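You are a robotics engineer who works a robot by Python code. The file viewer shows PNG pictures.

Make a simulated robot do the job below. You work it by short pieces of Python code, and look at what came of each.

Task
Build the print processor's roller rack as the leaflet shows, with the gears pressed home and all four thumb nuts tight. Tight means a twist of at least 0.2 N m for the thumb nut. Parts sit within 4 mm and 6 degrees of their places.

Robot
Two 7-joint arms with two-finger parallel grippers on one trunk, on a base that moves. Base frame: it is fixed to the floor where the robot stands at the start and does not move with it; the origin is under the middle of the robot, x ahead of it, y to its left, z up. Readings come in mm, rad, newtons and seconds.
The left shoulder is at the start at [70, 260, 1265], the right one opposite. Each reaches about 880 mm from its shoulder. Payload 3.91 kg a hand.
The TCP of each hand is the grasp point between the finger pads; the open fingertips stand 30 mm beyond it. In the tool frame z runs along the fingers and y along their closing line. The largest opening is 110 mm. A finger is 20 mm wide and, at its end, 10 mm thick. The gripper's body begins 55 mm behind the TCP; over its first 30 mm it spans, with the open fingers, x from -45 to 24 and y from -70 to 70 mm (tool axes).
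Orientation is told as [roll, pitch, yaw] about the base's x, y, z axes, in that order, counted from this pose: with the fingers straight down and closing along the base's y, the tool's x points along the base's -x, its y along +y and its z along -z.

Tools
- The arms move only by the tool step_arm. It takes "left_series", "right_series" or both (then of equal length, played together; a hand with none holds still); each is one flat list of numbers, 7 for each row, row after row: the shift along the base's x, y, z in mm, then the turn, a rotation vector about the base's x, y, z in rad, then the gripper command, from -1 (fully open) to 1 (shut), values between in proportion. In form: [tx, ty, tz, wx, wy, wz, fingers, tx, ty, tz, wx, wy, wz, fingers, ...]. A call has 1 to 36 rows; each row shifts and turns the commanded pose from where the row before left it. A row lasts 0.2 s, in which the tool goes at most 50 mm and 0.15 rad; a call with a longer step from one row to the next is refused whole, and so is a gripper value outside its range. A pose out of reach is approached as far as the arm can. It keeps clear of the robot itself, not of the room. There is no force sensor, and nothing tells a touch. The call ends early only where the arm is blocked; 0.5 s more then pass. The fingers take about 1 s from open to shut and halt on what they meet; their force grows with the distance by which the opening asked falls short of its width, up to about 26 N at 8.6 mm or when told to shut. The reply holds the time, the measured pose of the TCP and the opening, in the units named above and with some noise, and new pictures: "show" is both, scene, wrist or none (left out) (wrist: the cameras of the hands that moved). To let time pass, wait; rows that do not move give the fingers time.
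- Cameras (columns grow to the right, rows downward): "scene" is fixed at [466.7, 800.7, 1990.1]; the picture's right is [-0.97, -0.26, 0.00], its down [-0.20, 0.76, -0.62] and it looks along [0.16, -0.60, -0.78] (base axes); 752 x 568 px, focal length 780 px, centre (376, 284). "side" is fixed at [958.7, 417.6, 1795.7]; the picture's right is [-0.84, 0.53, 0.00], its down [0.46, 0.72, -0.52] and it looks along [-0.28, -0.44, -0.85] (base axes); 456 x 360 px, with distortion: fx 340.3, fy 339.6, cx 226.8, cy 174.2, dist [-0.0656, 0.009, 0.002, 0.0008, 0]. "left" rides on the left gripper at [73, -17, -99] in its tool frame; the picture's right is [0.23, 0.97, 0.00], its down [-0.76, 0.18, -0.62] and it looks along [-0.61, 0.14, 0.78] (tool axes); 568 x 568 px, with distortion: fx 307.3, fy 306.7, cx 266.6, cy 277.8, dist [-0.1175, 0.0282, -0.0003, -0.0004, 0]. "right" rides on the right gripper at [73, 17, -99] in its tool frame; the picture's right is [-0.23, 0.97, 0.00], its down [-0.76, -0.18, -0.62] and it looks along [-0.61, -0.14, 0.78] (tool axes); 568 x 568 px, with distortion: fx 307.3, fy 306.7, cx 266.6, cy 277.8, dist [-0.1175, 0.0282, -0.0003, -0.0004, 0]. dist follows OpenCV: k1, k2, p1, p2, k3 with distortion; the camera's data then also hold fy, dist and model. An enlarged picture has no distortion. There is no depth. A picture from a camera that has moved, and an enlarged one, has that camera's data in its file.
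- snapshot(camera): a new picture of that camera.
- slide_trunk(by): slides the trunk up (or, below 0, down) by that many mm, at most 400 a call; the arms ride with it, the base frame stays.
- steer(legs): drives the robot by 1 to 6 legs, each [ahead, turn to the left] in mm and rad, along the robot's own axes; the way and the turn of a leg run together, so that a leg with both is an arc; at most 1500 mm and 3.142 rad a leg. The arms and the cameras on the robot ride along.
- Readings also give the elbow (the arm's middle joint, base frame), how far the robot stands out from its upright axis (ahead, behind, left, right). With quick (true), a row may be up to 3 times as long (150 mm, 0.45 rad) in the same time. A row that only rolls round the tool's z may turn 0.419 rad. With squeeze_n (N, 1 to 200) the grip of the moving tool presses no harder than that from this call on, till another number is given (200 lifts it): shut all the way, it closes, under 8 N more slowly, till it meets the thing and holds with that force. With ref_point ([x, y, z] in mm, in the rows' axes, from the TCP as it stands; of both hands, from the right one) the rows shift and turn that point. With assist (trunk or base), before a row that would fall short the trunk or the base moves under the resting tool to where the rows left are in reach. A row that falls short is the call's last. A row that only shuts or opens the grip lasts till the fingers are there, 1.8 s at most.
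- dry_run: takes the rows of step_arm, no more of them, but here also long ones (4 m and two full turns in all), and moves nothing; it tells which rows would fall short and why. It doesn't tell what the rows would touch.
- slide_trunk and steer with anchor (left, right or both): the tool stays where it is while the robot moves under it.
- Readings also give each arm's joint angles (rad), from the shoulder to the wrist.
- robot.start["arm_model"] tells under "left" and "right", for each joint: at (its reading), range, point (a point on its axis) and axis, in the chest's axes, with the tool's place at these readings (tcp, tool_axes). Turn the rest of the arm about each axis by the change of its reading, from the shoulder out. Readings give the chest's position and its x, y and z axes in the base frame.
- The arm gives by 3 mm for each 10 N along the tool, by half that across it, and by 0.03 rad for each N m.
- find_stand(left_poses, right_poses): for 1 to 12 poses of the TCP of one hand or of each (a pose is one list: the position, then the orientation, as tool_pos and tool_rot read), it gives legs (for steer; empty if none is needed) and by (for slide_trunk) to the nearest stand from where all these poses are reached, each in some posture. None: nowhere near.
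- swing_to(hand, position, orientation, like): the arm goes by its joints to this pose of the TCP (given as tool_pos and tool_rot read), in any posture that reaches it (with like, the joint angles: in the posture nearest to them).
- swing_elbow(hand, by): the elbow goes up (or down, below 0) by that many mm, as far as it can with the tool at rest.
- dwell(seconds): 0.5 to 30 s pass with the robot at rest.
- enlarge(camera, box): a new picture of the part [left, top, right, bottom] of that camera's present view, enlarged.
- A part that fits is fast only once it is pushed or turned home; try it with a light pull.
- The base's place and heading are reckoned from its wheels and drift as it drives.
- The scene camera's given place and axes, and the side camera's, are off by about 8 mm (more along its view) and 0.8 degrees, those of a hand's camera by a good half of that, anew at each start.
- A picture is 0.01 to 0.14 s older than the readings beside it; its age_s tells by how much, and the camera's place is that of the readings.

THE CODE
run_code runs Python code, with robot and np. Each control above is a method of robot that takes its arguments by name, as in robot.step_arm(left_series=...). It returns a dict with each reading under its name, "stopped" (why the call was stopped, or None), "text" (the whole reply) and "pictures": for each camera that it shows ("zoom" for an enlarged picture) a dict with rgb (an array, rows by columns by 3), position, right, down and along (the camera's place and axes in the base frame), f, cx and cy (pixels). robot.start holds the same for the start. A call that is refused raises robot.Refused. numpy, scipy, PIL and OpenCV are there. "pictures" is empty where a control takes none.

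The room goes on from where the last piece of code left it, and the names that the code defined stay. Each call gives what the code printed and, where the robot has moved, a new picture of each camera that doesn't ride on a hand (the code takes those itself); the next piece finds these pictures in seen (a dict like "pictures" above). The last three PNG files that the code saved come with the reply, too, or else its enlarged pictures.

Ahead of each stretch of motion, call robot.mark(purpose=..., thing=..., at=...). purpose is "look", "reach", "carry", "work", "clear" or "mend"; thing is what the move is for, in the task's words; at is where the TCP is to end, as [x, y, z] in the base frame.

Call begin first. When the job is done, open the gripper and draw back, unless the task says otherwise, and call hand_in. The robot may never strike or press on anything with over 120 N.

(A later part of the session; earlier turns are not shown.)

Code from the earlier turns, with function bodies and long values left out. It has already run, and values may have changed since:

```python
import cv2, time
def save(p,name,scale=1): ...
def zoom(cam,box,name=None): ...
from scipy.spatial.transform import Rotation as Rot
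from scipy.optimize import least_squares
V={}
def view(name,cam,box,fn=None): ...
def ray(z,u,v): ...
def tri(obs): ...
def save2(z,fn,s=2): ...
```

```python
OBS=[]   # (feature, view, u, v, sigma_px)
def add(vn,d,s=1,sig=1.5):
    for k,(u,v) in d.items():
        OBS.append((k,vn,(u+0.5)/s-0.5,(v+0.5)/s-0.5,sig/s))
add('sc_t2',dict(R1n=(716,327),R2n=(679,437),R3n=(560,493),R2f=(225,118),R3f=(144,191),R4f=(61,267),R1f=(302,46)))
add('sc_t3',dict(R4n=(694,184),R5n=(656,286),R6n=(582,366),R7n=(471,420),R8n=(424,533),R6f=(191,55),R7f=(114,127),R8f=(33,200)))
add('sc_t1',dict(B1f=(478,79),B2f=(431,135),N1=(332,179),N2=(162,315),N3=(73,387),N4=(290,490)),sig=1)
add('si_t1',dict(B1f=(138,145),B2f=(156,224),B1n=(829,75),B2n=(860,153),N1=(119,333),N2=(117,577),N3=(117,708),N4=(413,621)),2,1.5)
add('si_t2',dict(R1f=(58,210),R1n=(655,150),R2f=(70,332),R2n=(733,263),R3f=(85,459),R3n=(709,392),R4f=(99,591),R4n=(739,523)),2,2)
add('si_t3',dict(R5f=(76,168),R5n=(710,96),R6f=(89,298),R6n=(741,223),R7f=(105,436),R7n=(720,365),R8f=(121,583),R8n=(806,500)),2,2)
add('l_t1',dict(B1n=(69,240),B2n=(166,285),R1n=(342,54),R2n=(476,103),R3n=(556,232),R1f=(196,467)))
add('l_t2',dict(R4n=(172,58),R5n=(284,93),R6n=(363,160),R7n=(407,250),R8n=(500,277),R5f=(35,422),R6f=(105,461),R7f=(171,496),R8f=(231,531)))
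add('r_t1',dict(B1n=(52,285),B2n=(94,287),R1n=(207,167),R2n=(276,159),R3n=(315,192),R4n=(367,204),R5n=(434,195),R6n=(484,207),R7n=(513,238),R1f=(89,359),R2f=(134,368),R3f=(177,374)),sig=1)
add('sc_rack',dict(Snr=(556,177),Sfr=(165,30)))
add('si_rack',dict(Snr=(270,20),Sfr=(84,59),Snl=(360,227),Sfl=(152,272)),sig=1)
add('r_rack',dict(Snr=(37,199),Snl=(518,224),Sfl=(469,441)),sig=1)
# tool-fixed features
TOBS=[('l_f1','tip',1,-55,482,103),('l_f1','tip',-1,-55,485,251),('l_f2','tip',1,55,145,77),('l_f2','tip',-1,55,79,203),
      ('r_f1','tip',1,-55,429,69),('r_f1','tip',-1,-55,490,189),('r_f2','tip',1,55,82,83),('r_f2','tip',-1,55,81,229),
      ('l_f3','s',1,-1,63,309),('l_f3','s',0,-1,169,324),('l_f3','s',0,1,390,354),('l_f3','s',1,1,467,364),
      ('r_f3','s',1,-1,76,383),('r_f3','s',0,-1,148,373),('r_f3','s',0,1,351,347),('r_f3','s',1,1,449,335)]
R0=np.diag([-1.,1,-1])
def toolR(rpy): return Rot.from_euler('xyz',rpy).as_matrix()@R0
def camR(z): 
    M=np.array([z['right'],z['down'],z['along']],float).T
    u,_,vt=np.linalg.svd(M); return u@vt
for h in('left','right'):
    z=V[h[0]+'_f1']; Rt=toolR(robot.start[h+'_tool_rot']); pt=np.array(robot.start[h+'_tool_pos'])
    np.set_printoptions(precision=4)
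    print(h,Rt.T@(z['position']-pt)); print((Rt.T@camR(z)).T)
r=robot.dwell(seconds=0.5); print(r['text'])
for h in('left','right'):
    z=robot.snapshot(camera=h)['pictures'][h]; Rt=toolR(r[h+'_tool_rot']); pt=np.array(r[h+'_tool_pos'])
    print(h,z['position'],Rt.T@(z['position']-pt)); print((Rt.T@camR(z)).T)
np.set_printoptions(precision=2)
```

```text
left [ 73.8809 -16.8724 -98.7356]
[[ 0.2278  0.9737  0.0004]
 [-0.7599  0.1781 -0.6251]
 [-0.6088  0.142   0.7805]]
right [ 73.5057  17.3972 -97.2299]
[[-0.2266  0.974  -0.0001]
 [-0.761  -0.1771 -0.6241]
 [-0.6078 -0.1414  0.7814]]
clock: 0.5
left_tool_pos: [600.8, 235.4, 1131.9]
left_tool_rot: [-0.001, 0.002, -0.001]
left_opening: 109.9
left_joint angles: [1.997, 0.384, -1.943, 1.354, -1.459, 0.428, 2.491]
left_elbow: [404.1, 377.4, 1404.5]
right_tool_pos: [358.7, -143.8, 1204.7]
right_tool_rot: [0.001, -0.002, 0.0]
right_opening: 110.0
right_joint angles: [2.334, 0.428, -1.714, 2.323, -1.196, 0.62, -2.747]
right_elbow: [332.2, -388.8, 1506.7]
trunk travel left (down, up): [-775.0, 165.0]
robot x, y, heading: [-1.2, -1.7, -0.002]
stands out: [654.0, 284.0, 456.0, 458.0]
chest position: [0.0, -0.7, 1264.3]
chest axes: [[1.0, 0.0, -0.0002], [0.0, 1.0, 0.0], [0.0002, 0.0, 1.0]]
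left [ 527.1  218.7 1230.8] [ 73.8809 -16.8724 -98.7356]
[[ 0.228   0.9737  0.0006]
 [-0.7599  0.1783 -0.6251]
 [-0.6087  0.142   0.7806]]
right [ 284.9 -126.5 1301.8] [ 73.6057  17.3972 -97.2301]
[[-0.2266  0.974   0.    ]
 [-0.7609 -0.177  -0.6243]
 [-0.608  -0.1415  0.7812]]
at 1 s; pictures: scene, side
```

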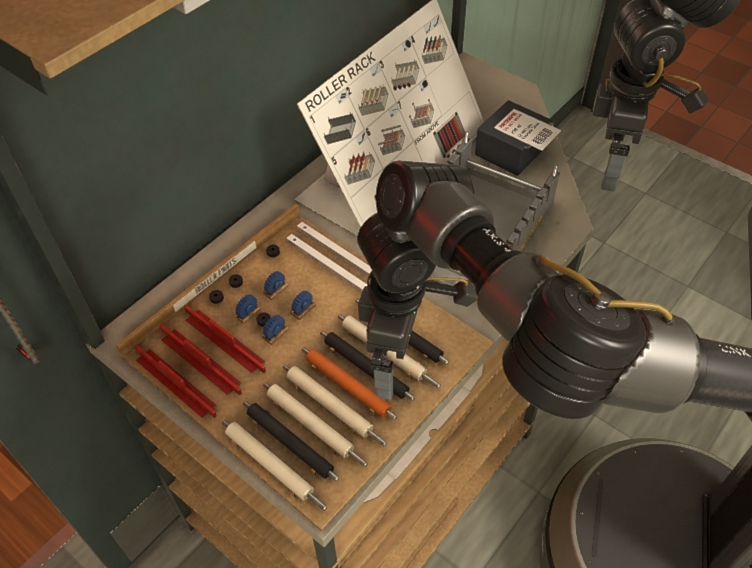

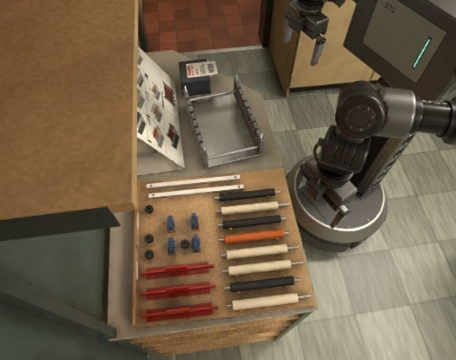

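```python
CAMS=['scene','side','left','right']
MOUNT={}
for h in('left','right'):
    z=V[h[0]+'_f1']; Rt=toolR(robot.start[h+'_tool_rot']); pt=np.array(robot.start[h+'_tool_pos'])
    MOUNT[h]=(Rt.T@camR(z),Rt.T@(z['position']-pt))
CORR={c:np.zeros(6) for c in CAMS}
def campose(z,corr=None):
    c=(corr or CORR)[z['cam']]
    if '_R' not in z: z['_R']=camR(z)
    R=z['_R']; return R@Rot.from_rotvec(c[3:]).as_matrix(), np.array(z['position'],float)+R@c[:3]
def proj(z,P,corr=None):
    R,o=campose(z,corr); q=(np.atleast_2d(P)-o)@R
    return np.squeeze(np.c_[z['cx']+z['f']*q[:,0]/q[:,2], z['cy']+z['f']*q[:,1]/q[:,2]])
def ray(z,u,v):
    R,o=campose(z); d=R@np.array([(u-z['cx'])/z['f'],(v-z['cy'])/z['f'],1]); return o,d/np.linalg.norm(d)
def onz(vn,u,v,zz):
    o,d=ray(V[vn],u,v); return o+d*(zz-o[2])/d[2]
def toolproj(z,P,corr):
    Rm,pm=MOUNT[z['cam']]; c=corr[z['cam']]
    R=Rm@Rot.from_rotvec(c[3:]).as_matrix(); o=pm+Rm@c[:3]; q=(P-o)@R
    return np.array([z['cx']+z['f']*q[0]/q[2], z['cy']+z['f']*q[1]/q[2]])
PT={}
def BA(verbose=True):
    global CORR
    names=sorted({o[0] for o in OBS})
    for n in names:
        if n not in PT: PT[n]=tri([(o[1],o[2],o[3]) for o in OBS if o[0]==n])[0]
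    x0=np.r_[np.concatenate([CORR[c] for c in CAMS]),[9.5,24,-60,20,40,0],np.concatenate([PT[n] for n in names])]
    idx={n:30+3*i for i,n in enumerate(names)}
    def f(x):
        corr={c:x[6*i:6*i+6] for i,c in enumerate(CAMS)}; w,xs,zs,y0,y1,zt=x[24:30]; res=[]
        for n,vn,u,v,s in OBS: res+=list((proj(V[vn],x[idx[n]:idx[n]+3],corr)-[u,v])/s)
        for vn,k,a,b,u,v in TOBS:
            P=np.array([a*w,b,30+zt]) if k=='tip' else np.array([xs,b*(y0,y1)[a],zs])
            res+=list((toolproj(V[vn],P,corr)-[u,v])/(3 if k=='tip' else 1.0))
        for c in CAMS:
            s=(1 if c in('scene','side') else 0.55)
            res+=list(corr[c][:3]/(np.array([4.5,4.5,8])*s))+list(corr[c][3:]/(0.008*s))
        res+=[(w-9.5)/1,(xs-24)/10,zt/0.7]
        for grp in (['R%d%s'%(i,e) for i in range(1,9) for e in 'nf'],['N1','N2','N3','N4'],['B1n','B1f','B2n','B2f'],['Snr','Sfr','Snl','Sfl']):
            zz=np.array([x[idx[n]+2] for n in grp if n in idx]); res+=list((zz-zz.mean())/0.3)
        return np.array(res)
    s=least_squares(f,x0,x_scale='jac',loss='soft_l1',f_scale=2)
    x=s.x; CORR={c:x[6*i:6*i+6].copy() for i,c in enumerate(CAMS)}
    for n in names: PT[n]=x[idx[n]:idx[n]+3].copy()
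    sd=np.sqrt(np.diag(np.linalg.inv(s.jac.T@s.jac)))
    if verbose:
        print('rms',np.sqrt(np.mean(s.fun**2)),'tool',x[24:30])
        for i,c in enumerate(CAMS): print(c,CORR[c][:3],np.degrees(CORR[c][3:]),sd[6*i:6*i+3],np.degrees(sd[6*i+3:6*i+6]))
        for n in names: print(n,PT[n],sd[idx[n]:idx[n]+3])
        r=f(x)
        print([(o[0],o[1],np.round(r[2*i:2*i+2],1)) for i,o in enumerate(OBS) if np.abs(r[2*i:2*i+2]).max()>2])
        print(r[2*len(OBS):2*len(OBS)+2*len(TOBS)])
BA()
```

```text
rms 0.5327162556332271 tool [  9.68  22.96 -62.58  25.16  45.76  -0.1 ]
scene [-2.58  0.95  4.4 ] [ 0.01 -0.61  0.29] [2.93 3.07 2.81] [0.13 0.13 0.11]
side [-0.37 10.81 -8.09] [ 0.54 -0.29  0.03] [3.2  3.39 2.22] [0.18 0.17 0.12]
left [0.76 1.88 1.83] [-0.11 -0.38  0.31] [0.36 0.56 0.64] [0.14 0.13 0.09]
right [-0.74 -3.74 -4.3 ] [-0.13  0.18 -0.24] [0.25 0.54 0.64] [0.11 0.07 0.09]
B1f [ 884.14 -161.66  865.91] [1.49 1.22 1.51]
B1n [640.69 -45.04 865.91] [0.99 0.76 1.49]
B2f [ 893.38 -126.17  865.9 ] [1.49 1.17 1.51]
B2n [650.19  -9.   865.92] [0.98 0.69 1.48]
N1 [924.9  -90.37 868.39] [1.53 1.34 1.78]
N2 [966.83  -3.75 868.44] [1.59 1.27 1.78]
N3 [987.52  39.78 868.48] [1.63 1.26 1.79]
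N4 [886.14  66.13 868.42] [1.38 1.08 1.78]
R1f [737.63 -14.31 866.97] [1.13 0.78 1.43]
R1n [551.75  74.85 867.05] [0.77 0.58 1.42]
R2f [757.91  27.41 867.07] [1.18 0.8  1.44]
R2n [555.57 124.2  867.04] [0.75 0.56 1.42]
R3f [777.67  68.83 867.02] [1.18 0.8  1.44]
R3n [591.96 157.99 867.1 ] [0.79 0.6  1.43]
R4f [797.72 109.97 867.05] [1.21 0.87 1.44]
R4n [612.31 199.91 867.17] [0.84 0.64 1.43]
R5f [817.77 151.94 867.06] [1.34 0.9  1.43]
R5n [615.7  248.91 867.08] [0.84 0.7  1.44]
R6f [837.75 193.28 867.05] [1.32 0.91 1.43]
R6n [635.52 290.47 867.12] [0.88 0.78 1.44]
R7f [857.16 235.03 867.03] [1.37 0.98 1.43]
R7n [672.08 324.11 867.16] [0.97 0.86 1.45]
R8f [877.38 276.54 867.09] [1.42 1.04 1.43]
R8n [675.65 373.55 867.16] [1.   1.   1.43]
Sfl [ 693.99 -146.14  958.45] [1.41 0.85 1.4 ]
Sfr [ 618.49 -408.    958.33] [1.39 1.57 1.42]
Snl [511.56 -91.86 958.23] [0.97 0.66 1.4 ]
Snr [ 434.63 -355.07  958.29] [0.98 1.17 1.42]
[]
[-0.12 -0.37 -0.09  0.64  0.27 -0.24 -0.04 -0.18 -0.35  0.37  0.71 -0.19 -0.15  0.65 -0.21 -0.73 -0.01 -0.12  0.46 -0.37 -0.22  0.14 -0.14  0.82 -0.15 -0.75
 -0.28  0.13  0.42  0.3  -0.05 -0.07]
at 1 s; pictures: none, as the robot has not moved
```

```python
view('sc_all','scene',[0,0,752,568],'a.png')
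z=view('si_all','side',[0,0,456,360]); save(z,'b.png',2)
z=view('sc_low','scene',[290,220,620,568],'c.png')
```

```text
at 1 s; pictures: a.png, b.png, c.png
```

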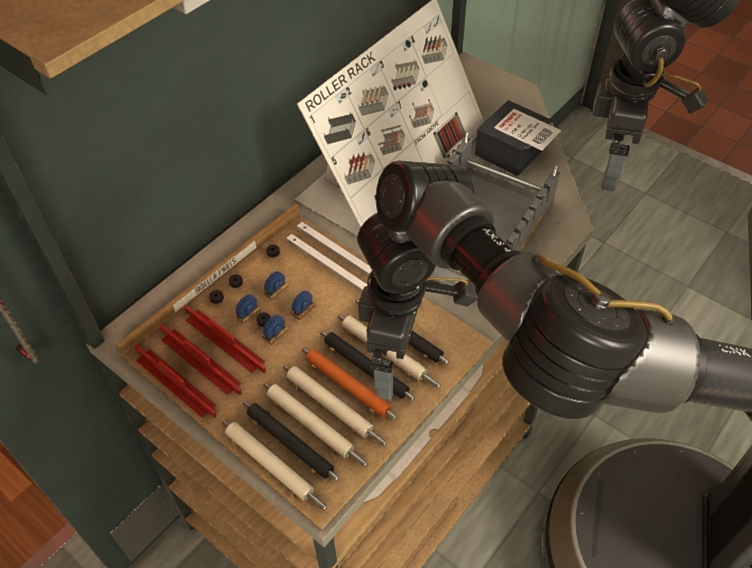

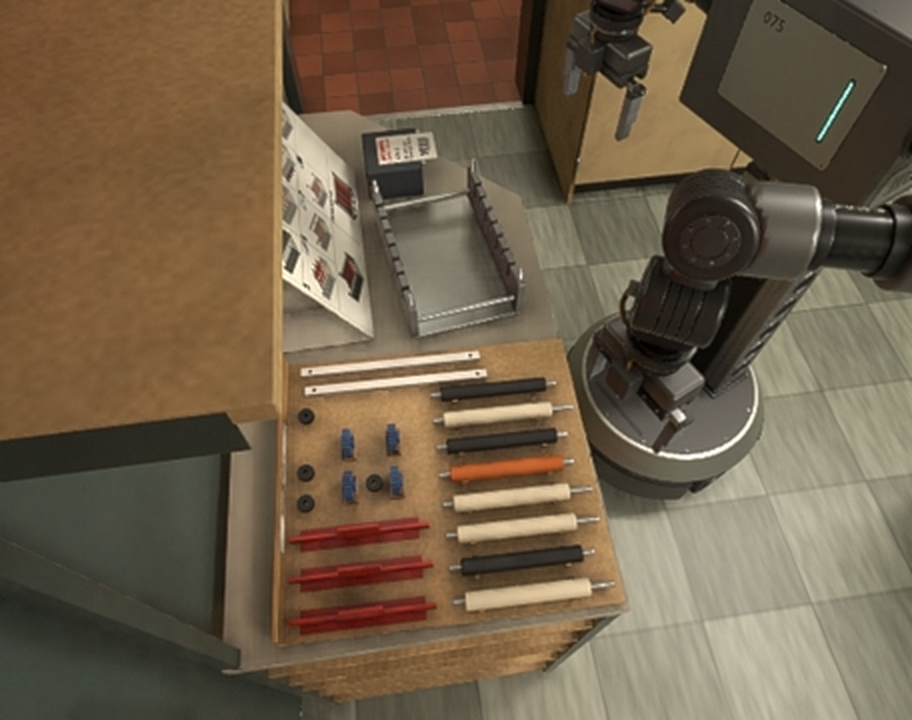

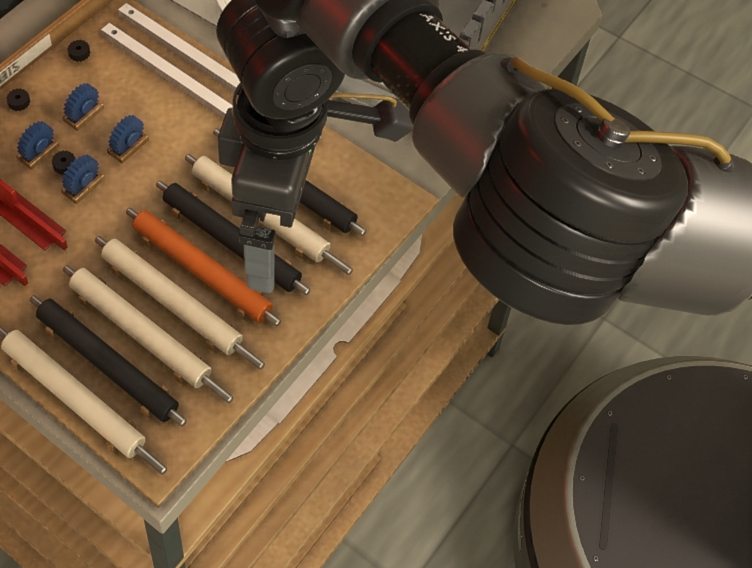

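```python
h2=lambda u,v:((u+.5)/2-.5,(v+.5)/2-.5)
print('front-left corner',tri([('sc_all',324,544),('si_all',*h2(628,609))]))
print('front-right corner',tri([('sc_all',593,229),('r_f3',154,127)]), onz('si_all',*h2(522,197),850))
print('back-left',tri([('sc_all',88,346),('si_all',*h2(222,670))]))
print('shelf corner',tri([('sc_all',46,67),('si_all',*h2(275,406))]),tri([('sc_all',50,79),('si_all',*h2(277,420))]))
print('shelf edge', onz('si_all',*h2(277,0),1500))
print('leaflet top',tri([('sc_all',438,0),('si_all',*h2(282,102))]))
print('leaflet bottom left', onz('si_all',*h2(375,340),850),onz('si_all',*h2(358,160),850))
for u,v in[(505,126),(532,151),(509,100),(476,130),(556,122)]: print('box',onz('sc_all',u,v,920))
for a,b in [((291,537),(428,524)),((291,579),(432,563)),((291,623),(437,605))]:
    print('guide',onz('si_all',*h2(*a),875),onz('si_all',*h2(*b),875))
print('gears',[tri([('sc_t1',*a),('si_t1',*h2(*b))]) for a,b in [((356,344),(327,449)),((483,433),(522,428)),((230,451),(333,636)),((356,546),(536,612))]])
for d in (np.radians(-25.6),):
    ex=np.array([np.cos(d),np.sin(d),0]);ey=np.array([-np.sin(d),np.cos(d),0])
    for n in PT: print(n,round(PT[n]@ex,1),round(PT[n]@ey,1))
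```

```text
front-left corner (array([668.17, 409.11, 821.82]), array([1.6, 1.6]))
front-right corner (array([ 338.52, -314.96,  846.55]), array([0.86, 0.86])) [ 341.82 -314.75  850.  ]
back-left (array([1184.78,  176.11,  827.39]), array([1.31, 1.31]))
shelf corner (array([ 963.42,  255.68, 1514.9 ]), array([2.53, 2.53])) (array([ 965.73,  254.24, 1499.12]), array([2.44, 2.44]))
shelf edge [ 810.16  -96.74 1500.  ]
leaflet top (array([ 718.64, -507.64, 1141.53]), array([29.19, 29.19]))
leaflet bottom left [ 759.68 -169.32  850.  ] [ 572.47 -590.76  850.  ]
box [ 550.57 -490.95  920.  ]
box [ 485.74 -428.11  920.  ]
box [ 555.81 -577.37  920.  ]
box [ 606.57 -463.75  920.  ]
box [ 449.77 -529.6   920.  ]
guide [1026.56   77.85  875.  ] [851.56 166.23 875.  ]
guide [1050.81  131.03  875.  ] [875.12 216.4  875.  ]
guide [1074.53  183.05  875.  ] [898.09 267.53 875.  ]
gears [(array([882.4 ,  -3.76, 876.33]), array([0.15, 0.15])), (array([819.18,  26.3 , 876.47]), array([0.09, 0.09])), (array([912.8 ,  58.92, 875.44]), array([0.2, 0.2])), (array([849.47,  89.4 , 875.92]), array([0.2, 0.2]))]
B1f 867.2 236.2
B1n 597.3 236.2
B2f 860.2 272.2
B2n 590.3 272.8
N1 873.2 318.1
N2 873.5 414.4
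N3 873.4 462.6
N4 770.6 442.5
R1f 671.4 305.8
R1n 465.3 305.9
R2f 671.7 352.2
R2n 447.4 352.1
R3f 671.6 398.1
R3n 465.6 398.3
R4f 671.9 443.9
R4n 465.8 444.9
R5f 671.8 490.4
R5n 447.7 490.5
R6f 672.0 536.3
R6n 447.6 536.6
R7f 671.5 582.3
R7n 466.1 582.7
R8f 671.8 628.5
R8n 447.9 628.8
Sfl 689.0 168.1
Sfr 734.1 -100.7
Snl 501.0 138.2
Snr 545.4 -132.4
at 1 s; pictures: none, as the robot has not moved
```

```python
AM=robot.start['arm_model']
def rodr(a,t):
    K=np.array([[0,-a[2],a[1]],[a[2],0,-a[0]],[-a[1],a[0],0]]); return np.eye(3)+np.sin(t)*K+(1-np.cos(t))*K@K
KM={h:dict(at=np.array(AM[h]['at']),rg=np.array(AM[h]['range']),pt=np.array(AM[h]['point']),ax=np.array(AM[h]['axis'])/np.linalg.norm(AM[h]['axis'],axis=1)[:,None],tcp=np.array(AM[h]['tcp']),R=np.array(AM[h]['tool_axes']).T) for h in AM}
def FK(h,q):
    m=KM[h];R=np.eye(3);t=np.zeros(3);P=[];A=[]
    for i in range(7):
        P.append(R@m['pt'][i]+t);A.append(R@m['ax'][i])
        Ri=rodr(m['ax'][i],q[i]-m['at'][i]); t=t+R@(m['pt'][i]-Ri@m['pt'][i]); R=R@Ri
    p=R@m['tcp']+t;P=np.array(P);A=np.array(A)
    J=np.r_[np.cross(A,p-P).T,A.T]
    return p,R@m['R'],P,J
def IK(h,p,R,q0,it=60,center=0.15):
    m=KM[h];q=np.array(q0,float);lo,hi=m['rg'].T;mid=(lo+hi)/2;hw=(hi-lo)/2
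    W=np.r_[np.ones(3)/200,np.ones(3)]
    for k in range(it):
        pp,RR,P,J=FK(h,q); e=np.r_[p-pp,Rot.from_matrix(R@RR.T).as_rotvec()]*W; Jw=J*W[:,None]
        Ji=Jw.T@np.linalg.inv(Jw@Jw.T+1e-3*np.eye(6)); dq=Ji@e
        if k<it-10: dq+=(np.eye(7)-np.linalg.pinv(Jw)@Jw)@(-center*((q-mid)/hw)**5*4)
        s=np.abs(dq).max(); q=np.clip(q+dq*min(1,0.3/max(s,1e-9)),lo,hi)
    pp,RR,P,J=FK(h,q); e=np.r_[p-pp,Rot.from_matrix(R@RR.T).as_rotvec()]*W
    return q,np.linalg.norm(e)*200,np.minimum(q-lo,hi-q),P
P=FK('left',KM['left']['at'])[2]; print(np.linalg.norm(np.diff(P,axis=0),axis=1))
def Rz(a): return Rot.from_euler('z',a).as_matrix()
TA=np.radians(-25.6); RA=np.radians(-16.2)
def T(a,b,z): return Rz(TA)@np.array([a,b,z],float)
d2r=np.radians
poses={'R1':(T(568,306,887),TA),'R8':(T(568,628,887),TA),'G':(T(793,380,895),TA),'Gu3':(T(793,629,910),TA),'B':(T(732,236,887),TA),'N1':(T(873,318,887),TA),'N3':(T(873,463,887),TA),
 'slotL':(np.array([588,-170,920.]),RA),'slotR':(np.array([541,-331,920.]),RA),'gearL':(np.array([460,-130,900.]),RA),'gearR':(np.array([412,-293,900.]),RA),
 'Snl':(PT['Snl']+[0,0,15],RA),'Snr':(PT['Snr']+[0,0,15],RA),'Sfl':(PT['Sfl']+[0,0,15],RA),'Sfr':(PT['Sfr']+[0,0,15],RA)}
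def evalstand(h,a,b,hd,zc,verbose=False):
    c=T(a,b,zc);Rb=Rz(TA+hd);out={}
    for n,(p,y) in poses.items():
        q,e,mg,P=IK(h,Rb.T@(p-c),Rb.T@Rz(y)@R0,KM[h]['at'])
        out[n]=(e,mg[:6].min(),q,Rb@P[3]+c)
        if verbose: print(n,round(e,1),q,'margin',round(mg[:6].min(),2),'elbow',(Rb@P[3]+c).round())
    return max(v[0] for v in out.values()),min(v[1] for v in out.values()),[n for n in out if out[n][0]>1]
t0=time.time()
for hd,b in[(-30,40),(-45,90),(-60,150),(-75,220)]:
    for zc in(1150,1265):
        print(hd,b,zc,evalstand('left',110,b,d2r(hd),zc))
print(time.time()-t0)
print('cabinet',onz('si_all',*h2(569,203),0),onz('si_all',*h2(745,175),0),onz('si_all',*h2(533,105),0))
```

```text
[ 72.3  113.47 266.65 234.13  77.47  55.  ]
-30 40 1150 (np.float64(253.54281347768938), np.float64(0.0), ['R1', 'G', 'Gu3', 'slotL', 'slotR', 'gearL', 'gearR', 'Snl', 'Snr', 'Sfl', 'Sfr'])
-30 40 1265 (np.float64(245.79172911570777), np.float64(0.0), ['slotL', 'slotR', 'gearL', 'gearR', 'Snl', 'Snr', 'Sfl', 'Sfr'])
-45 90 1150 (np.float64(317.38324445741534), np.float64(0.0), ['R1', 'B', 'N1', 'N3', 'slotL', 'slotR', 'gearL', 'gearR', 'Snl', 'Snr', 'Sfl', 'Sfr'])
-45 90 1265 (np.float64(337.6753718214568), np.float64(0.0), ['slotL', 'slotR', 'gearL', 'gearR', 'Snl', 'Snr', 'Sfl', 'Sfr'])
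-60 150 1150 (np.float64(362.60227194545377), np.float64(0.0), ['R1', 'B', 'slotL', 'slotR', 'gearL', 'gearR', 'Snl', 'Snr', 'Sfl', 'Sfr'])
-60 150 1265 (np.float64(410.2985895401111), np.float64(0.0), ['slotL', 'slotR', 'gearL', 'gearR', 'Snl', 'Snr', 'Sfl', 'Sfr'])
-75 220 1150 (np.float64(448.67888522982645), np.float64(0.0), ['R1', 'R8', 'B', 'slotL', 'slotR', 'gearL', 'gearR', 'Snl', 'Snr', 'Sfl', 'Sfr'])
-75 220 1265 (np.float64(390.77988727816665), np.float64(0.0), ['R1', 'R8', 'slotL', 'slotR', 'gearL', 'gearR', 'Snl', 'Snr', 'Sfl', 'Sfr'])
1.7976975440979004
cabinet [-351.88 -859.63   -0.  ] [-1030.53  -608.45     0.  ] [ -577.24 -1405.73     0.  ]
at 1 s; pictures: none, as the robot has not moved
```

```python
def rodrB(a,t):
    K=np.array([[0,-a[2],a[1]],[a[2],0,-a[0]],[-a[1],a[0],0]]); return np.eye(3)+np.sin(t)[:,None,None]*K+(1-np.cos(t))[:,None,None]*(K@K)
def FKB(h,Q):
    m=KM[h];n=len(Q);R=np.tile(np.eye(3),(n,1,1));t=np.zeros((n,3));P=np.zeros((n,7,3));A=np.zeros((n,7,3))
    for i in range(7):
        P[:,i]=R@m['pt'][i]+t;A[:,i]=R@m['ax'][i]
        Ri=rodrB(m['ax'][i],Q[:,i]-m['at'][i]); t=t+np.einsum('nij,nj->ni',R,m['pt'][i]-Ri@m['pt'][i]); R=R@Ri
    p=R@m['tcp']+t
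    J=np.concatenate([np.cross(A,p[:,None]-P),A],2).transpose(0,2,1)
    return p,R@m['R'],P,J
def IKB(h,p,R,Q,it=50,center=0.3,free7=True):
    m=KM[h];Q=Q.copy();lo,hi=m['rg'].T.copy()
    if free7: lo[6],hi[6]=-50,50
    mid=(lo+hi)/2;hw=(hi-lo)/2;W=np.r_[np.ones(3)/200,np.ones(3)]
    for k in range(it+1):
        pp,RR,P,J=FKB(h,Q); e=np.c_[p-pp,Rot.from_matrix(R@RR.transpose(0,2,1)).as_rotvec()]*W
        if k==it: break
        Jw=J*W[:,None]; JT=Jw.transpose(0,2,1); Ji=JT@np.linalg.inv(Jw@JT+2e-3*np.eye(6)); dq=np.einsum('nij,nj->ni',Ji,e)
        if k<it-12: dq+=np.einsum('nij,nj->ni',np.eye(7)-Ji@Jw,-center*((Q-mid)/hw)**5)
        s=np.abs(dq).max(1); Q=np.clip(Q+dq*np.minimum(1,0.35/np.maximum(s,1e-9))[:,None],lo,hi)
    if free7: Q[:,6]=(Q[:,6]+np.pi)%(2*np.pi)-np.pi
    return Q,np.linalg.norm(e,axis=1)*200,np.minimum(Q-lo,hi-Q),P
rng=np.random.default_rng(0)
def evalstand(h,a,b,hd,zc,verbose=False,ns=24,poses=poses):
    c=T(a,b,zc);Rb=Rz(TA+hd);names=list(poses)
    p=np.repeat([Rb.T@(poses[n][0]-c) for n in names],ns,0);R=np.repeat([Rb.T@Rz(poses[n][1])@R0 for n in names],ns,0)
    lo,hi=KM[h]['rg'].T; Q0=lo+(hi-lo)*rng.uniform(.1,.9,(len(p),7))
    Q,e,mg,P=IKB(h,p,R,Q0); sc=np.where(e<1,mg[:,:6].min(1),-e/100).reshape(len(names),ns);out={}
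    for i,n in enumerate(names):
        j=i*ns+sc[i].argmax(); out[n]=round(float(sc[i].max()),2)
        if verbose: print(n,out[n],Q[j],'elbow',(Rb@P[j,3]+c).round())
    return out
t0=time.time()
for hd,b in[(-30,40),(-45,90),(-60,150),(-75,220)]:
    for zc in(1150,1265,1380):
        print('L',hd,b,zc,evalstand('left',110,b,d2r(hd),zc))
for hd,b in[(30,460),(45,420),(60,370),(75,300)]:
    for zc in(1150,1265,1380):
        print('R',hd,b,zc,evalstand('right',110,b,d2r(hd),zc))
print(time.time()-t0)
```

```text
L -30 40 1150 {'R1': 0.01, 'R8': 0.61, 'G': 0.46, 'Gu3': 0.47, 'B': 0.35, 'N1': 0.33, 'N3': 0.39, 'slotL': 0.17, 'slotR': 0.29, 'gearL': -0.85, 'gearR': 0.34, 'Snl': -0.99, 'Snr': 0.34, 'Sfl': 0.23, 'Sfr': 0.23}
L -30 40 1265 {'R1': 0.19, 'R8': 0.65, 'G': 0.36, 'Gu3': 0.41, 'B': 0.37, 'N1': 0.36, 'N3': 0.38, 'slotL': 0.24, 'slotR': 0.29, 'gearL': -0.04, 'gearR': 0.31, 'Snl': -0.7, 'Snr': 0.32, 'Sfl': 0.2, 'Sfr': 0.26}
L -30 40 1380 {'R1': 0.48, 'R8': 0.94, 'G': 0.46, 'Gu3': -0.02, 'B': 0.42, 'N1': 0.55, 'N3': 0.31, 'slotL': 0.32, 'slotR': 0.31, 'gearL': 0.26, 'gearR': 0.29, 'Snl': 0.08, 'Snr': 0.3, 'Sfl': 0.27, 'Sfr': 0.28}
L -45 90 1150 {'R1': -0.55, 'R8': 0.49, 'G': 0.62, 'Gu3': 0.6, 'B': 0.42, 'N1': 0.54, 'N3': 0.61, 'slotL': 0.02, 'slotR': 0.24, 'gearL': -1.39, 'gearR': 0.25, 'Snl': -1.55, 'Snr': 0.32, 'Sfl': 0.24, 'Sfr': 0.19}
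L -45 90 1265 {'R1': 0.08, 'R8': 0.72, 'G': 0.74, 'Gu3': 0.83, 'B': 0.39, 'N1': 0.34, 'N3': 0.39, 'slotL': 0.15, 'slotR': 0.27, 'gearL': -0.46, 'gearR': 0.29, 'Snl': -1.34, 'Snr': 0.3, 'Sfl': 0.3, 'Sfr': 0.24}
L -45 90 1380 {'R1': 0.37, 'R8': 0.75, 'G': 0.7, 'Gu3': 0.67, 'B': 0.54, 'N1': 0.5, 'N3': 0.54, 'slotL': 0.39, 'slotR': 0.33, 'gearL': 0.23, 'gearR': 0.32, 'Snl': -0.1, 'Snr': 0.3, 'Sfl': 0.37, 'Sfr': 0.29}
L -60 150 1150 {'R1': -0.92, 'R8': 0.12, 'G': 0.62, 'Gu3': 0.46, 'B': 0.31, 'N1': 0.6, 'N3': 0.57, 'slotL': -0.31, 'slotR': 0.17, 'gearL': -1.65, 'gearR': 0.19, 'Snl': -1.84, 'Snr': 0.24, 'Sfl': 0.14, 'Sfr': 0.26}
L -60 150 1265 {'R1': 0.02, 'R8': 0.3, 'G': 0.65, 'Gu3': 0.42, 'B': 0.47, 'N1': 0.79, 'N3': 0.77, 'slotL': 0.08, 'slotR': 0.23, 'gearL': -0.66, 'gearR': 0.27, 'Snl': -1.63, 'Snr': 0.26, 'Sfl': 0.2, 'Sfr': 0.22}
L -60 150 1380 {'R1': 0.31, 'R8': 0.69, 'G': 0.92, 'Gu3': 0.59, 'B': 0.71, 'N1': 0.81, 'N3': 0.95, 'slotL': 0.35, 'slotR': 0.33, 'gearL': 0.19, 'gearR': 0.31, 'Snl': -0.24, 'Snr': 0.29, 'Sfl': 0.39, 'Sfr': 0.29}
L -75 220 1150 {'R1': -1.07, 'R8': -0.54, 'G': 0.5, 'Gu3': 0.17, 'B': 0.28, 'N1': 0.6, 'N3': 0.54, 'slotL': -0.44, 'slotR': 0.31, 'gearL': -1.74, 'gearR': 0.18, 'Snl': -1.93, 'Snr': 0.16, 'Sfl': 0.11, 'Sfr': 0.4}
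L -75 220 1265 {'R1': 0.0, 'R8': 0.07, 'G': 0.71, 'Gu3': 0.18, 'B': 0.43, 'N1': 0.68, 'N3': 0.72, 'slotL': 0.06, 'slotR': 0.25, 'gearL': -0.74, 'gearR': 0.25, 'Snl': -1.62, 'Snr': 0.21, 'Sfl': 0.17, 'Sfr': 0.39}
L -75 220 1380 {'R1': 0.3, 'R8': 0.47, 'G': 0.9, 'Gu3': 0.5, 'B': 0.66, 'N1': 0.96, 'N3': 0.8, 'slotL': 0.32, 'slotR': 0.35, 'gearL': 0.18, 'gearR': 0.32, 'Snl': -0.26, 'Snr': 0.28, 'Sfl': 0.36, 'Sfr': 0.34}
R 30 460 1150 {'R1': -0.08, 'R8': 0.32, 'G': 0.23, 'Gu3': 0.21, 'B': 0.41, 'N1': 0.34, 'N3': 0.26, 'slotL': 0.24, 'slotR': 0.59, 'gearL': -0.34, 'gearR': 0.48, 'Snl': -0.72, 'Snr': 0.48, 'Sfl': 0.44, 'Sfr': 0.51}
R 30 460 1265 {'R1': 0.16, 'R8': 0.31, 'G': 0.27, 'Gu3': 0.24, 'B': 0.37, 'N1': 0.28, 'N3': 0.26, 'slotL': 0.36, 'slotR': 0.65, 'gearL': 0.09, 'gearR': 0.6, 'Snl': -0.36, 'Snr': 0.57, 'Sfl': 0.49, 'Sfr': 0.66}
R 30 460 1380 {'R1': 0.39, 'R8': 0.32, 'G': 0.36, 'Gu3': 0.41, 'B': 0.48, 'N1': 0.57, 'N3': 0.54, 'slotL': 0.59, 'slotR': 0.91, 'gearL': 0.36, 'gearR': 0.8, 'Snl': 0.14, 'Snr': 0.71, 'Sfl': 0.37, 'Sfr': 0.43}
R 45 420 1150 {'R1': -0.79, 'R8': 0.29, 'G': 0.4, 'Gu3': 0.19, 'B': 0.43, 'N1': 0.39, 'N3': 0.32, 'slotL': 0.14, 'slotR': 0.44, 'gearL': -0.56, 'gearR': 0.37, 'Snl': -0.92, 'Snr': 0.29, 'Sfl': 0.3, 'Sfr': 0.39}
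R 45 420 1265 {'R1': 0.02, 'R8': 0.29, 'G': 0.37, 'Gu3': 0.24, 'B': 0.47, 'N1': 0.33, 'N3': 0.33, 'slotL': 0.26, 'slotR': 0.63, 'gearL': 0.06, 'gearR': 0.58, 'Snl': -0.73, 'Snr': 0.47, 'Sfl': 0.35, 'Sfr': 0.56}
R 45 420 1380 {'R1': 0.35, 'R8': 0.32, 'G': 0.43, 'Gu3': 0.44, 'B': 0.62, 'N1': 0.43, 'N3': 0.5, 'slotL': 0.48, 'slotR': 0.84, 'gearL': 0.33, 'gearR': 0.71, 'Snl': 0.09, 'Snr': 0.68, 'Sfl': 0.53, 'Sfr': 0.8}
R 60 370 1150 {'R1': -1.18, 'R8': 0.24, 'G': 0.54, 'Gu3': 0.35, 'B': 0.33, 'N1': 0.58, 'N3': 0.39, 'slotL': 0.1, 'slotR': 0.27, 'gearL': -0.44, 'gearR': 0.03, 'Snl': -1.17, 'Snr': 0.03, 'Sfl': 0.22, 'Sfr': 0.35}
R 60 370 1265 {'R1': -0.18, 'R8': 0.27, 'G': 0.39, 'Gu3': 0.32, 'B': 0.48, 'N1': 0.44, 'N3': 0.37, 'slotL': 0.22, 'slotR': 0.47, 'gearL': 0.06, 'gearR': 0.22, 'Snl': -0.85, 'Snr': 0.03, 'Sfl': 0.28, 'Sfr': 0.34}
R 60 370 1380 {'R1': 0.28, 'R8': 0.34, 'G': 0.52, 'Gu3': 0.34, 'B': 0.72, 'N1': 0.57, 'N3': 0.58, 'slotL': 0.45, 'slotR': 0.7, 'gearL': 0.34, 'gearR': 0.57, 'Snl': 0.06, 'Snr': 0.35, 'Sfl': 0.44, 'Sfr': 0.54}
R 75 300 1150 {'R1': -1.41, 'R8': 0.17, 'G': 0.53, 'Gu3': 0.41, 'B': 0.3, 'N1': 0.69, 'N3': 0.56, 'slotL': 0.07, 'slotR': 0.04, 'gearL': -0.68, 'gearR': 0.05, 'Snl': -1.3, 'Snr': -0.01, 'Sfl': 0.19, 'Sfr': 0.05}
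R 75 300 1265 {'R1': -0.22, 'R8': 0.25, 'G': 0.66, 'Gu3': 0.4, 'B': 0.45, 'N1': 0.75, 'N3': 0.44, 'slotL': 0.19, 'slotR': 0.16, 'gearL': 0.02, 'gearR': 0.21, 'Snl': -0.94, 'Snr': 0.1, 'Sfl': 0.25, 'Sfr': 0.07}
R 75 300 1380 {'R1': 0.26, 'R8': 0.37, 'G': 0.74, 'Gu3': 0.38, 'B': 0.67, 'N1': 0.88, 'N3': 0.57, 'slotL': 0.44, 'slotR': 0.49, 'gearL': 0.34, 'gearR': 0.43, 'Snl': 0.04, 'Snr': 0.32, 'Sfl': 0.42, 'Sfr': 0.35}
2.689724922180176
at 1 s; pictures: none, as the robot has not moved
```

```python
poses2=dict(poses)
for n in('R1','R8','Gu3','N3','slotL','slotR','Snl','Sfr'): poses2[n+'^']=(np.r_[poses[n][0][:2],1030],poses[n][1])
rp={'brace':(np.array([530,-370,930.]),RA),'brace2':(np.array([620,-390,950.]),RA)}
res=[]
for a in(70,100):
  for hd in(-20,-30,-40,-50):
    for b in(40,90,140,190):
      for zc in(1320,1380):
        o=evalstand('left',a,b,d2r(hd),zc,poses=poses2,ns=16); o2=evalstand('right',a,b,d2r(hd),zc,poses=rp,ns=16)
        w=min(o,key=o.get); res.append((o[w],w,a,hd,b,zc,min(o2.values()),sorted(o.values())[1]))
for r_ in sorted(res,reverse=True)[:25]: print(r_)
```

```text
(0.14, 'R1^', 70, -40, 190, 1380, -2.03, 0.18)
(0.13, 'R1^', 100, -30, 140, 1380, -0.94, 0.15)
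(0.12, 'Snr', 100, -30, 190, 1380, -0.62, 0.14)
(0.11, 'Snl^', 100, -20, 90, 1320, 0.0, 0.13)
(0.07, 'Snl^', 70, -40, 140, 1380, -2.31, 0.13)
(0.07, 'R1^', 100, -30, 190, 1320, -0.52, 0.14)
(0.05, 'Snr', 100, -20, 140, 1320, 0.09, 0.06)
(0.05, 'R1^', 100, -40, 190, 1380, -1.73, 0.11)
(0.05, 'R1^', 70, -40, 190, 1320, -1.95, 0.09)
(0.04, 'Snl^', 100, -30, 90, 1380, -1.3, 0.14)
(0.04, 'R1^', 100, -30, 140, 1320, -0.97, 0.05)
(0.03, 'Snl^', 70, -30, 90, 1320, -1.61, 0.12)
(0.03, 'Snl^', 70, -50, 190, 1380, -2.92, 0.06)
(-0.02, 'Snl^', 70, -40, 90, 1380, -2.38, 0.12)
(-0.02, 'Sfr', 70, -30, 190, 1320, -0.77, 0.15)
(-0.03, 'Snl^', 100, -40, 140, 1380, -1.97, 0.04)
(-0.06, 'Snl^', 70, -40, 140, 1320, -2.02, 0.04)
(-0.06, 'N3', 70, -30, 140, 1380, -1.19, 0.22)
(-0.09, 'Sfr', 100, -20, 140, 1380, -0.04, -0.06)
(-0.13, 'R1^', 100, -50, 190, 1380, -2.91, -0.1)
(-0.14, 'Sfr', 70, -20, 140, 1320, -0.16, -0.1)
(-0.14, 'Gu3', 70, -30, 40, 1320, -1.78, -0.13)
(-0.15, 'Gu3', 100, -30, 40, 1380, -1.71, -0.09)
(-0.17, 'Sfr', 70, -30, 190, 1380, -0.87, -0.02)
(-0.17, 'N3', 100, -20, 90, 1380, -0.21, 0.16)
at 1 s; pictures: none, as the robot has not moved
```

```python
import matplotlib; matplotlib.use('Agg'); import matplotlib.pyplot as plt
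xs=np.arange(200,780,30);ys=np.arange(-400,820,30);ns=14
MAP={}
fig,ax=plt.subplots(1,4,figsize=(18,8))
for k,dz in enumerate((-520,-460,-400,-340)):
    G=np.array([[x,y,dz] for x in xs for y in ys],float); p=np.repeat(G,ns,0);R=np.tile(Rz(0.5)@R0,(len(p),1,1))
    lo,hi=KM['left']['rg'].T; Q0=lo+(hi-lo)*rng.uniform(.1,.9,(len(p),7)); Q0[::ns]=KM['left']['at']
    Q,e,mg,P=IKB('left',p,R,Q0); sc=np.where(e<1,mg[:,:6].min(1),-0.2).reshape(-1,ns).max(1).reshape(len(xs),len(ys)); MAP[dz]=sc
    c=ax[k].pcolormesh(xs,ys,sc.T,vmin=-0.2,vmax=0.8,cmap='turbo');ax[k].set_aspect('equal');ax[k].set_title(dz);ax[k].grid()
plt.colorbar(c);plt.tight_layout();plt.savefig('a.png',dpi=70);plt.close()
```

```text
Traceback (most recent call last):
  File "code21", line 2, in <module>
    import matplotlib; matplotlib.use('Agg'); import matplotlib.pyplot as plt
    ^^^^^^^^^^^^^^^^^
ModuleNotFoundError: No module named 'matplotlib'
at 1 s; pictures: none, as the robot has not moved
```

```python
xs=np.arange(200,780,30);ys=np.arange(800,-440,-40);ns=14
MAP={}
for k,dz in enumerate((-520,-460,-400,-340)):
    G=np.array([[x,y,dz] for x in xs for y in ys],float); p=np.repeat(G,ns,0);R=np.tile(Rz(0.5)@R0,(len(p),1,1))
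    lo,hi=KM['left']['rg'].T; Q0=lo+(hi-lo)*rng.uniform(.1,.9,(len(p),7)); Q0[::ns]=KM['left']['at']
    Q,e,mg,P=IKB('left',p,R,Q0); sc=np.where(e<1,mg[:,:6].min(1),-0.2).reshape(-1,ns).max(1).reshape(len(xs),len(ys)); MAP[dz]=sc
    print(dz,'y from 800 down by 40;  | at y=400, 0')
    for i in range(len(xs)-1,-1,-1):
        print(xs[i],''.join(('|' if y in(400,0) else '')+('.' if s<0 else str(min(9,int(s*10)))) for s,y in zip(sc[i],ys)))
```

```text
-520 y from 800 down by 40;  | at y=400, 0
770 ..........|..........|...........
740 ..........|..........|...........
710 ..........|..........|...........
680 ..........|..........|...........
650 .........1|444444321.|...........
620 ........45|6554344321|...........
590 ......3555|5444344432|10.........
560 .....45654|4333333332|21.........
530 ....465444|3333333333|210........
500 ...3654444|4333333332|210........
470 ...5444444|4334333333|2210.......
440 ..55544444|4433333332|2210.......
410 .254556445|4433333322|2210.......
380 .456555554|4433333323|2210.......
350 .556575554|4443333222|22210......
320 4566666555|4443332242|22210......
290 6677777665|4433222222|22210......
260 5777777655|4433222222|21221......
230 6888887654|4333222221|111210.....
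200 7999976544|3322222221|111210.....
-460 y from 800 down by 40;  | at y=400, 0
770 ..........|..........|...........
740 ..........|..........|...........
710 ..........|..........|...........
680 .........1|444443321.|...........
650 .......144|4443343321|0..........
620 ......4454|3332233322|10.........
590 .....45433|3333332222|10.........
560 ....453333|3333333322|210........
530 ...5543333|3333333322|210........
500 ..35333343|3333333322|220........
470 ..44333333|3333333322|2210.......
440 .453333333|3333333322|2210.......
410 .444443443|3333332222|2210.......
380 4544444433|3332222222|32110......
350 4445454433|3322222222|22110......
320 5555554443|3323222222|22100......
290 5566555544|3222222222|21000......
260 6666666543|2211112222|21000......
230 6778765432|2111011221|100000.....
200 8898765432|1100001111|000000.....
-400 y from 800 down by 40;  | at y=400, 0
770 ..........|..........|...........
740 ..........|..........|...........
710 ..........|33344332..|...........
680 ........34|4443433321|...........
650 ......3444|3222222221|00.........
620 .....44422|2222322222|00.........
590 ....443223|2222323222|200........
560 ...4422223|2222222322|21.........
530 ..44222332|3222223223|220........
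500 ..43223332|2222222232|221........
470 .333333222|2322222332|2210.......
440 3422233332|2222222332|2210.......
410 4323333332|2222222232|2210.......
380 4333333332|2222222223|2210.......
350 4333343333|2222222222|2210.......
320 3333433333|2211112222|210........
290 3444453332|1100001122|210........
260 4558554321|100..00112|100........
230 6887654321|0......011|00.........
200 8877653210|........00|0..........
-340 y from 800 down by 40;  | at y=400, 0
770 ..........|..........|...........
740 ..........|..2332....|...........
710 .........4|333333321.|...........
680 .......333|3222222221|0..........
650 .....23322|2222222221|00.........
620 ....332222|2222222222|10.........
590 ...3323223|2222222222|21.........
560 ..23322333|2222222222|210........
530 ..32233332|2222222222|221........
500 .332313432|2222222333|2210.......
470 2423333332|2222222333|3210.......
440 3233343332|2222222333|3210.......
410 4333334432|2222222333|3210.......
380 2334433332|1122222333|3210.......
350 3344544432|2111111233|2210.......
320 4464565432|1000000123|210........
290 3556654321|00.....012|210........
260 5676643210|........01|10.........
230 7766543200|.........0|00.........
200 566654210.|.........0|...........
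at 1 s; pictures: none, as the robot has not moved
```

```python
iT=lambda p:(Rz(-TA)@p).round(1)
print('leg foot',iT(onz('sc_low',497,354,0)), 'left leg foot', iT(onz('si_all',*h2(548,672),0)))
print('low corner',[iT(x) if i==0 else x for i,x in enumerate(tri([('sc_low',501,338),('r_f3',222,79)]))])
view('r_low','right',[130,0,430,200],'a.png')
view('sc_low2','scene',[480,370,680,568],'b.png')
poses3={'R1':(T(568,306,887),TA),'R8':(T(568,628,887),TA),'Gu3':(T(793,629,915),TA),'N1':(T(873,318,887),TA),'N3':(T(873,463,887),TA),
 'slotL':(np.array([588,-170,920.]),RA),'slotR':(np.array([541,-331,920.]),RA),'gearL':(np.array([455,-130,910.]),RA),'gearR':(np.array([407,-293,910.]),RA)}
for n in list(poses3): poses3[n+'^']=(np.r_[poses3[n][0][:2],1010 if n[:4]!='gear' else 980],poses3[n][1])
for n in('Snl','Snr','Sfl','Sfr'):
    poses3[n]=(np.r_[PT[n][:2],975],RA);poses3[n+'^']=(np.r_[PT[n][:2],1015],RA)
res=[]
for a in(80,95,110):
  for hd in(-22,-26,-30,-35):
    for b in(110,135,160,185):
      for zc in(1330,1360,1390):
        o=evalstand('left',a,b,d2r(hd),zc,poses=poses3,ns=14)
        w=sorted(o,key=o.get); res.append((o[w[0]],a,hd,b,zc,[(k,o[k]) for k in w[:4]]))
for r_ in sorted(res,reverse=True)[:14]: print(r_)
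```

```text
leg foot [ 439.5 -123.5    0. ] left leg foot [442.4 653.2   0. ]
low corner [array([ 443.7, -131.6,   40.8]), array([0.04, 0.04])]
(0.22, 95, -30, 160, 1390, [('R1^', 0.22), ('N3^', 0.23), ('Snr', 0.23), ('Snr^', 0.24)])
(0.22, 80, -30, 160, 1390, [('R1^', 0.22), ('Sfr', 0.22), ('Snr', 0.23), ('Snr^', 0.25)])
(0.21, 80, -35, 185, 1390, [('R1^', 0.21), ('N1^', 0.24), ('Snr', 0.25), ('Snr^', 0.26)])
(0.2, 95, -26, 135, 1390, [('Snr', 0.2), ('Snr^', 0.21), ('Sfr', 0.21), ('R1^', 0.22)])
(0.2, 95, -30, 135, 1390, [('Snl^', 0.2), ('R1^', 0.21), ('Sfr^', 0.25), ('N1^', 0.27)])
(0.2, 80, -35, 160, 1390, [('R1^', 0.2), ('Snl^', 0.22), ('N3^', 0.25), ('N1^', 0.26)])
(0.19, 80, -30, 160, 1360, [('R1^', 0.19), ('Sfr', 0.22), ('Snl^', 0.24), ('Snr', 0.24)])
(0.18, 80, -30, 135, 1360, [('Snl^', 0.18), ('R1^', 0.2), ('Sfl^', 0.25), ('N1^', 0.26)])
(0.17, 110, -26, 110, 1390, [('Snl^', 0.17), ('R1^', 0.2), ('Sfr^', 0.25), ('slotR', 0.27)])
(0.17, 110, -30, 160, 1390, [('R1^', 0.17), ('Sfr', 0.19), ('Snl^', 0.22), ('Snr', 0.22)])
(0.17, 80, -26, 135, 1330, [('R1^', 0.17), ('Snl^', 0.2), ('Snr', 0.22), ('Sfr', 0.22)])
(0.16, 110, -30, 135, 1390, [('R1^', 0.16), ('Snl^', 0.17), ('Snl', 0.26), ('Sfr^', 0.26)])
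(0.16, 95, -22, 110, 1330, [('Sfr^', 0.16), ('Snl^', 0.17), ('R1^', 0.18), ('Sfr', 0.18)])
(0.16, 95, -30, 185, 1360, [('Snr', 0.16), ('R1^', 0.17), ('Snr^', 0.17), ('Sfr', 0.19)])
at 1 s; pictures: a.png, b.png
```

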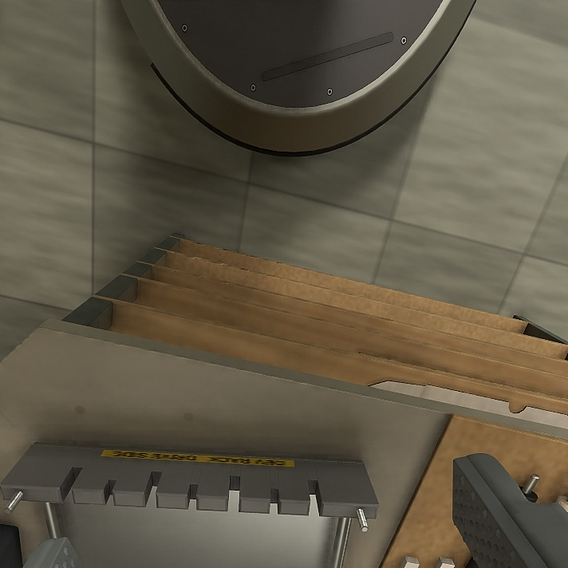

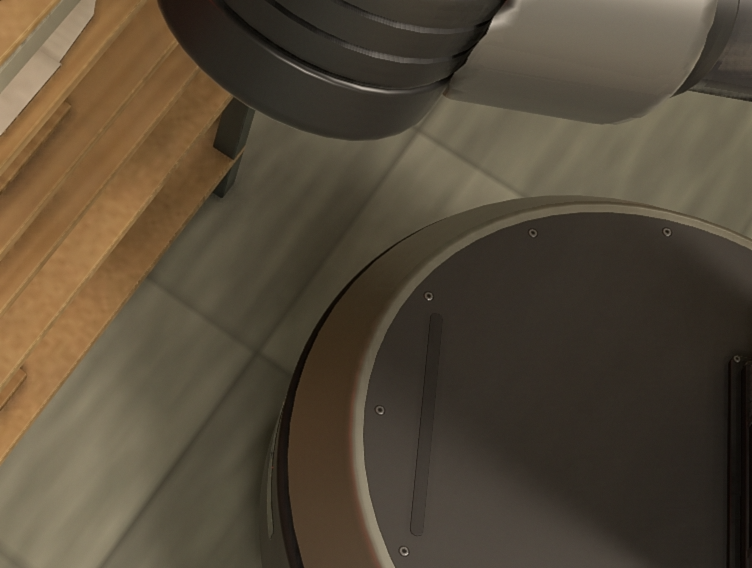

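```python
def mosaic(name,cam,box,mag=5):
    W,H={'scene':(752,568),'side':(456,360)}.get(cam,(568,568)); tw,th=W/mag,H/mag
    nx=max(1,int(np.ceil((box[2]-box[0]-tw*.2)/(tw*.8))));ny=max(1,int(np.ceil((box[3]-box[1]-th*.2)/(th*.8))))
    tiles=[]
    for x in np.linspace(box[0],max(box[0],box[2]-tw),nx):
        for y in np.linspace(box[1],max(box[1],box[3]-th),ny):
            x_=min(x,W-tw);y_=min(y,H-th); tiles.append(zoom(cam,[float(x_),float(y_),float(x_+tw),float(y_+th)]))
    f=float(np.median([t['f'] for t in tiles]))
    ext=np.array([[-t['cx']/t['f']*f,-t['cy']/t['f']*f,(W-t['cx'])/t['f']*f,(H-t['cy'])/t['f']*f] for t in tiles])
    x0,y0=np.floor(ext[:,:2].min(0));x1,y1=np.ceil(ext[:,2:].max(0)); sz=(int(x1-x0),int(y1-y0))
    acc=np.zeros((sz[1],sz[0],3),np.float32);wt=np.zeros(sz[::-1],np.float32)
    w=np.outer(np.minimum(np.arange(H),np.arange(H)[::-1]),np.minimum(np.arange(W),np.arange(W)[::-1])).astype(np.float32)
    for t in tiles:
        s=f/t['f'];M=np.array([[s,0,-t['cx']*s-x0],[0,s,-t['cy']*s-y0]])
        ww=cv2.warpAffine(w,M,sz);acc+=cv2.warpAffine(t['rgb'].astype(np.float32),M,sz,flags=cv2.INTER_CUBIC)*ww[...,None];wt+=ww
    z=dict(tiles[0]);z.update(rgb=np.clip(acc/np.maximum(wt,1e-6)[...,None],0,255).astype(np.uint8),f=f,cx=-x0,cy=-y0,cam=cam);V[name]=z
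    return z
def crop(name,src,c,size=(760,570),s=1.0,fn=None,gamma=1.0):
    z=V[src]; c=np.array(c,float)
    if len(c)==3: c=proj(z,c)
    M=np.array([[s,0,size[0]/2-c[0]*s],[0,s,size[1]/2-c[1]*s]])
    im=z['rgb'] if s>0.7 else cv2.GaussianBlur(z['rgb'],(0,0),0.4/s)
    im=cv2.warpAffine(im,M,size,flags=cv2.INTER_CUBIC)
    if gamma!=1: im=(255*(im/255.)**gamma).astype(np.uint8)
    n=dict(z);n.update(rgb=im,f=z['f']*s,cx=z['cx']*s+M[0,2],cy=z['cy']*s+M[1,2]);V[name]=n
    if fn: save(n,fn)
    return n
t0=time.time()
mosaic('M_r0','right',[110,180,400,350],5);mosaic('M_sc0','scene',[120,0,600,530],4);mosaic('M_si0','side',[130,60,320,330],6);mosaic('M_l0','left',[0,30,380,330],4)
print(time.time()-t0,[V[k]['rgb'].shape for k in V if k[:2]=='M_'])
crop('c1','M_r0',(PT['Snl']+PT['Snr'])/2-[0,0,40],(1250,400),1,'a.png',0.8)
crop('c2','M_r0',(PT['Sfl']+PT['Sfr'])/2-[0,0,40],(1250,400),1.2,'b.png',0.8)
crop('c3','M_si0',(PT['Sfl']+PT['Snr'])/2-[0,0,40],(900,900),1.5,'c.png',0.8)
```

```text
31.748170614242554 [(861, 1452, 3), (2120, 1920, 3), (1625, 1150, 3), (1224, 1532, 3)]
at 1 s; pictures: a.png, b.png, c.png
```

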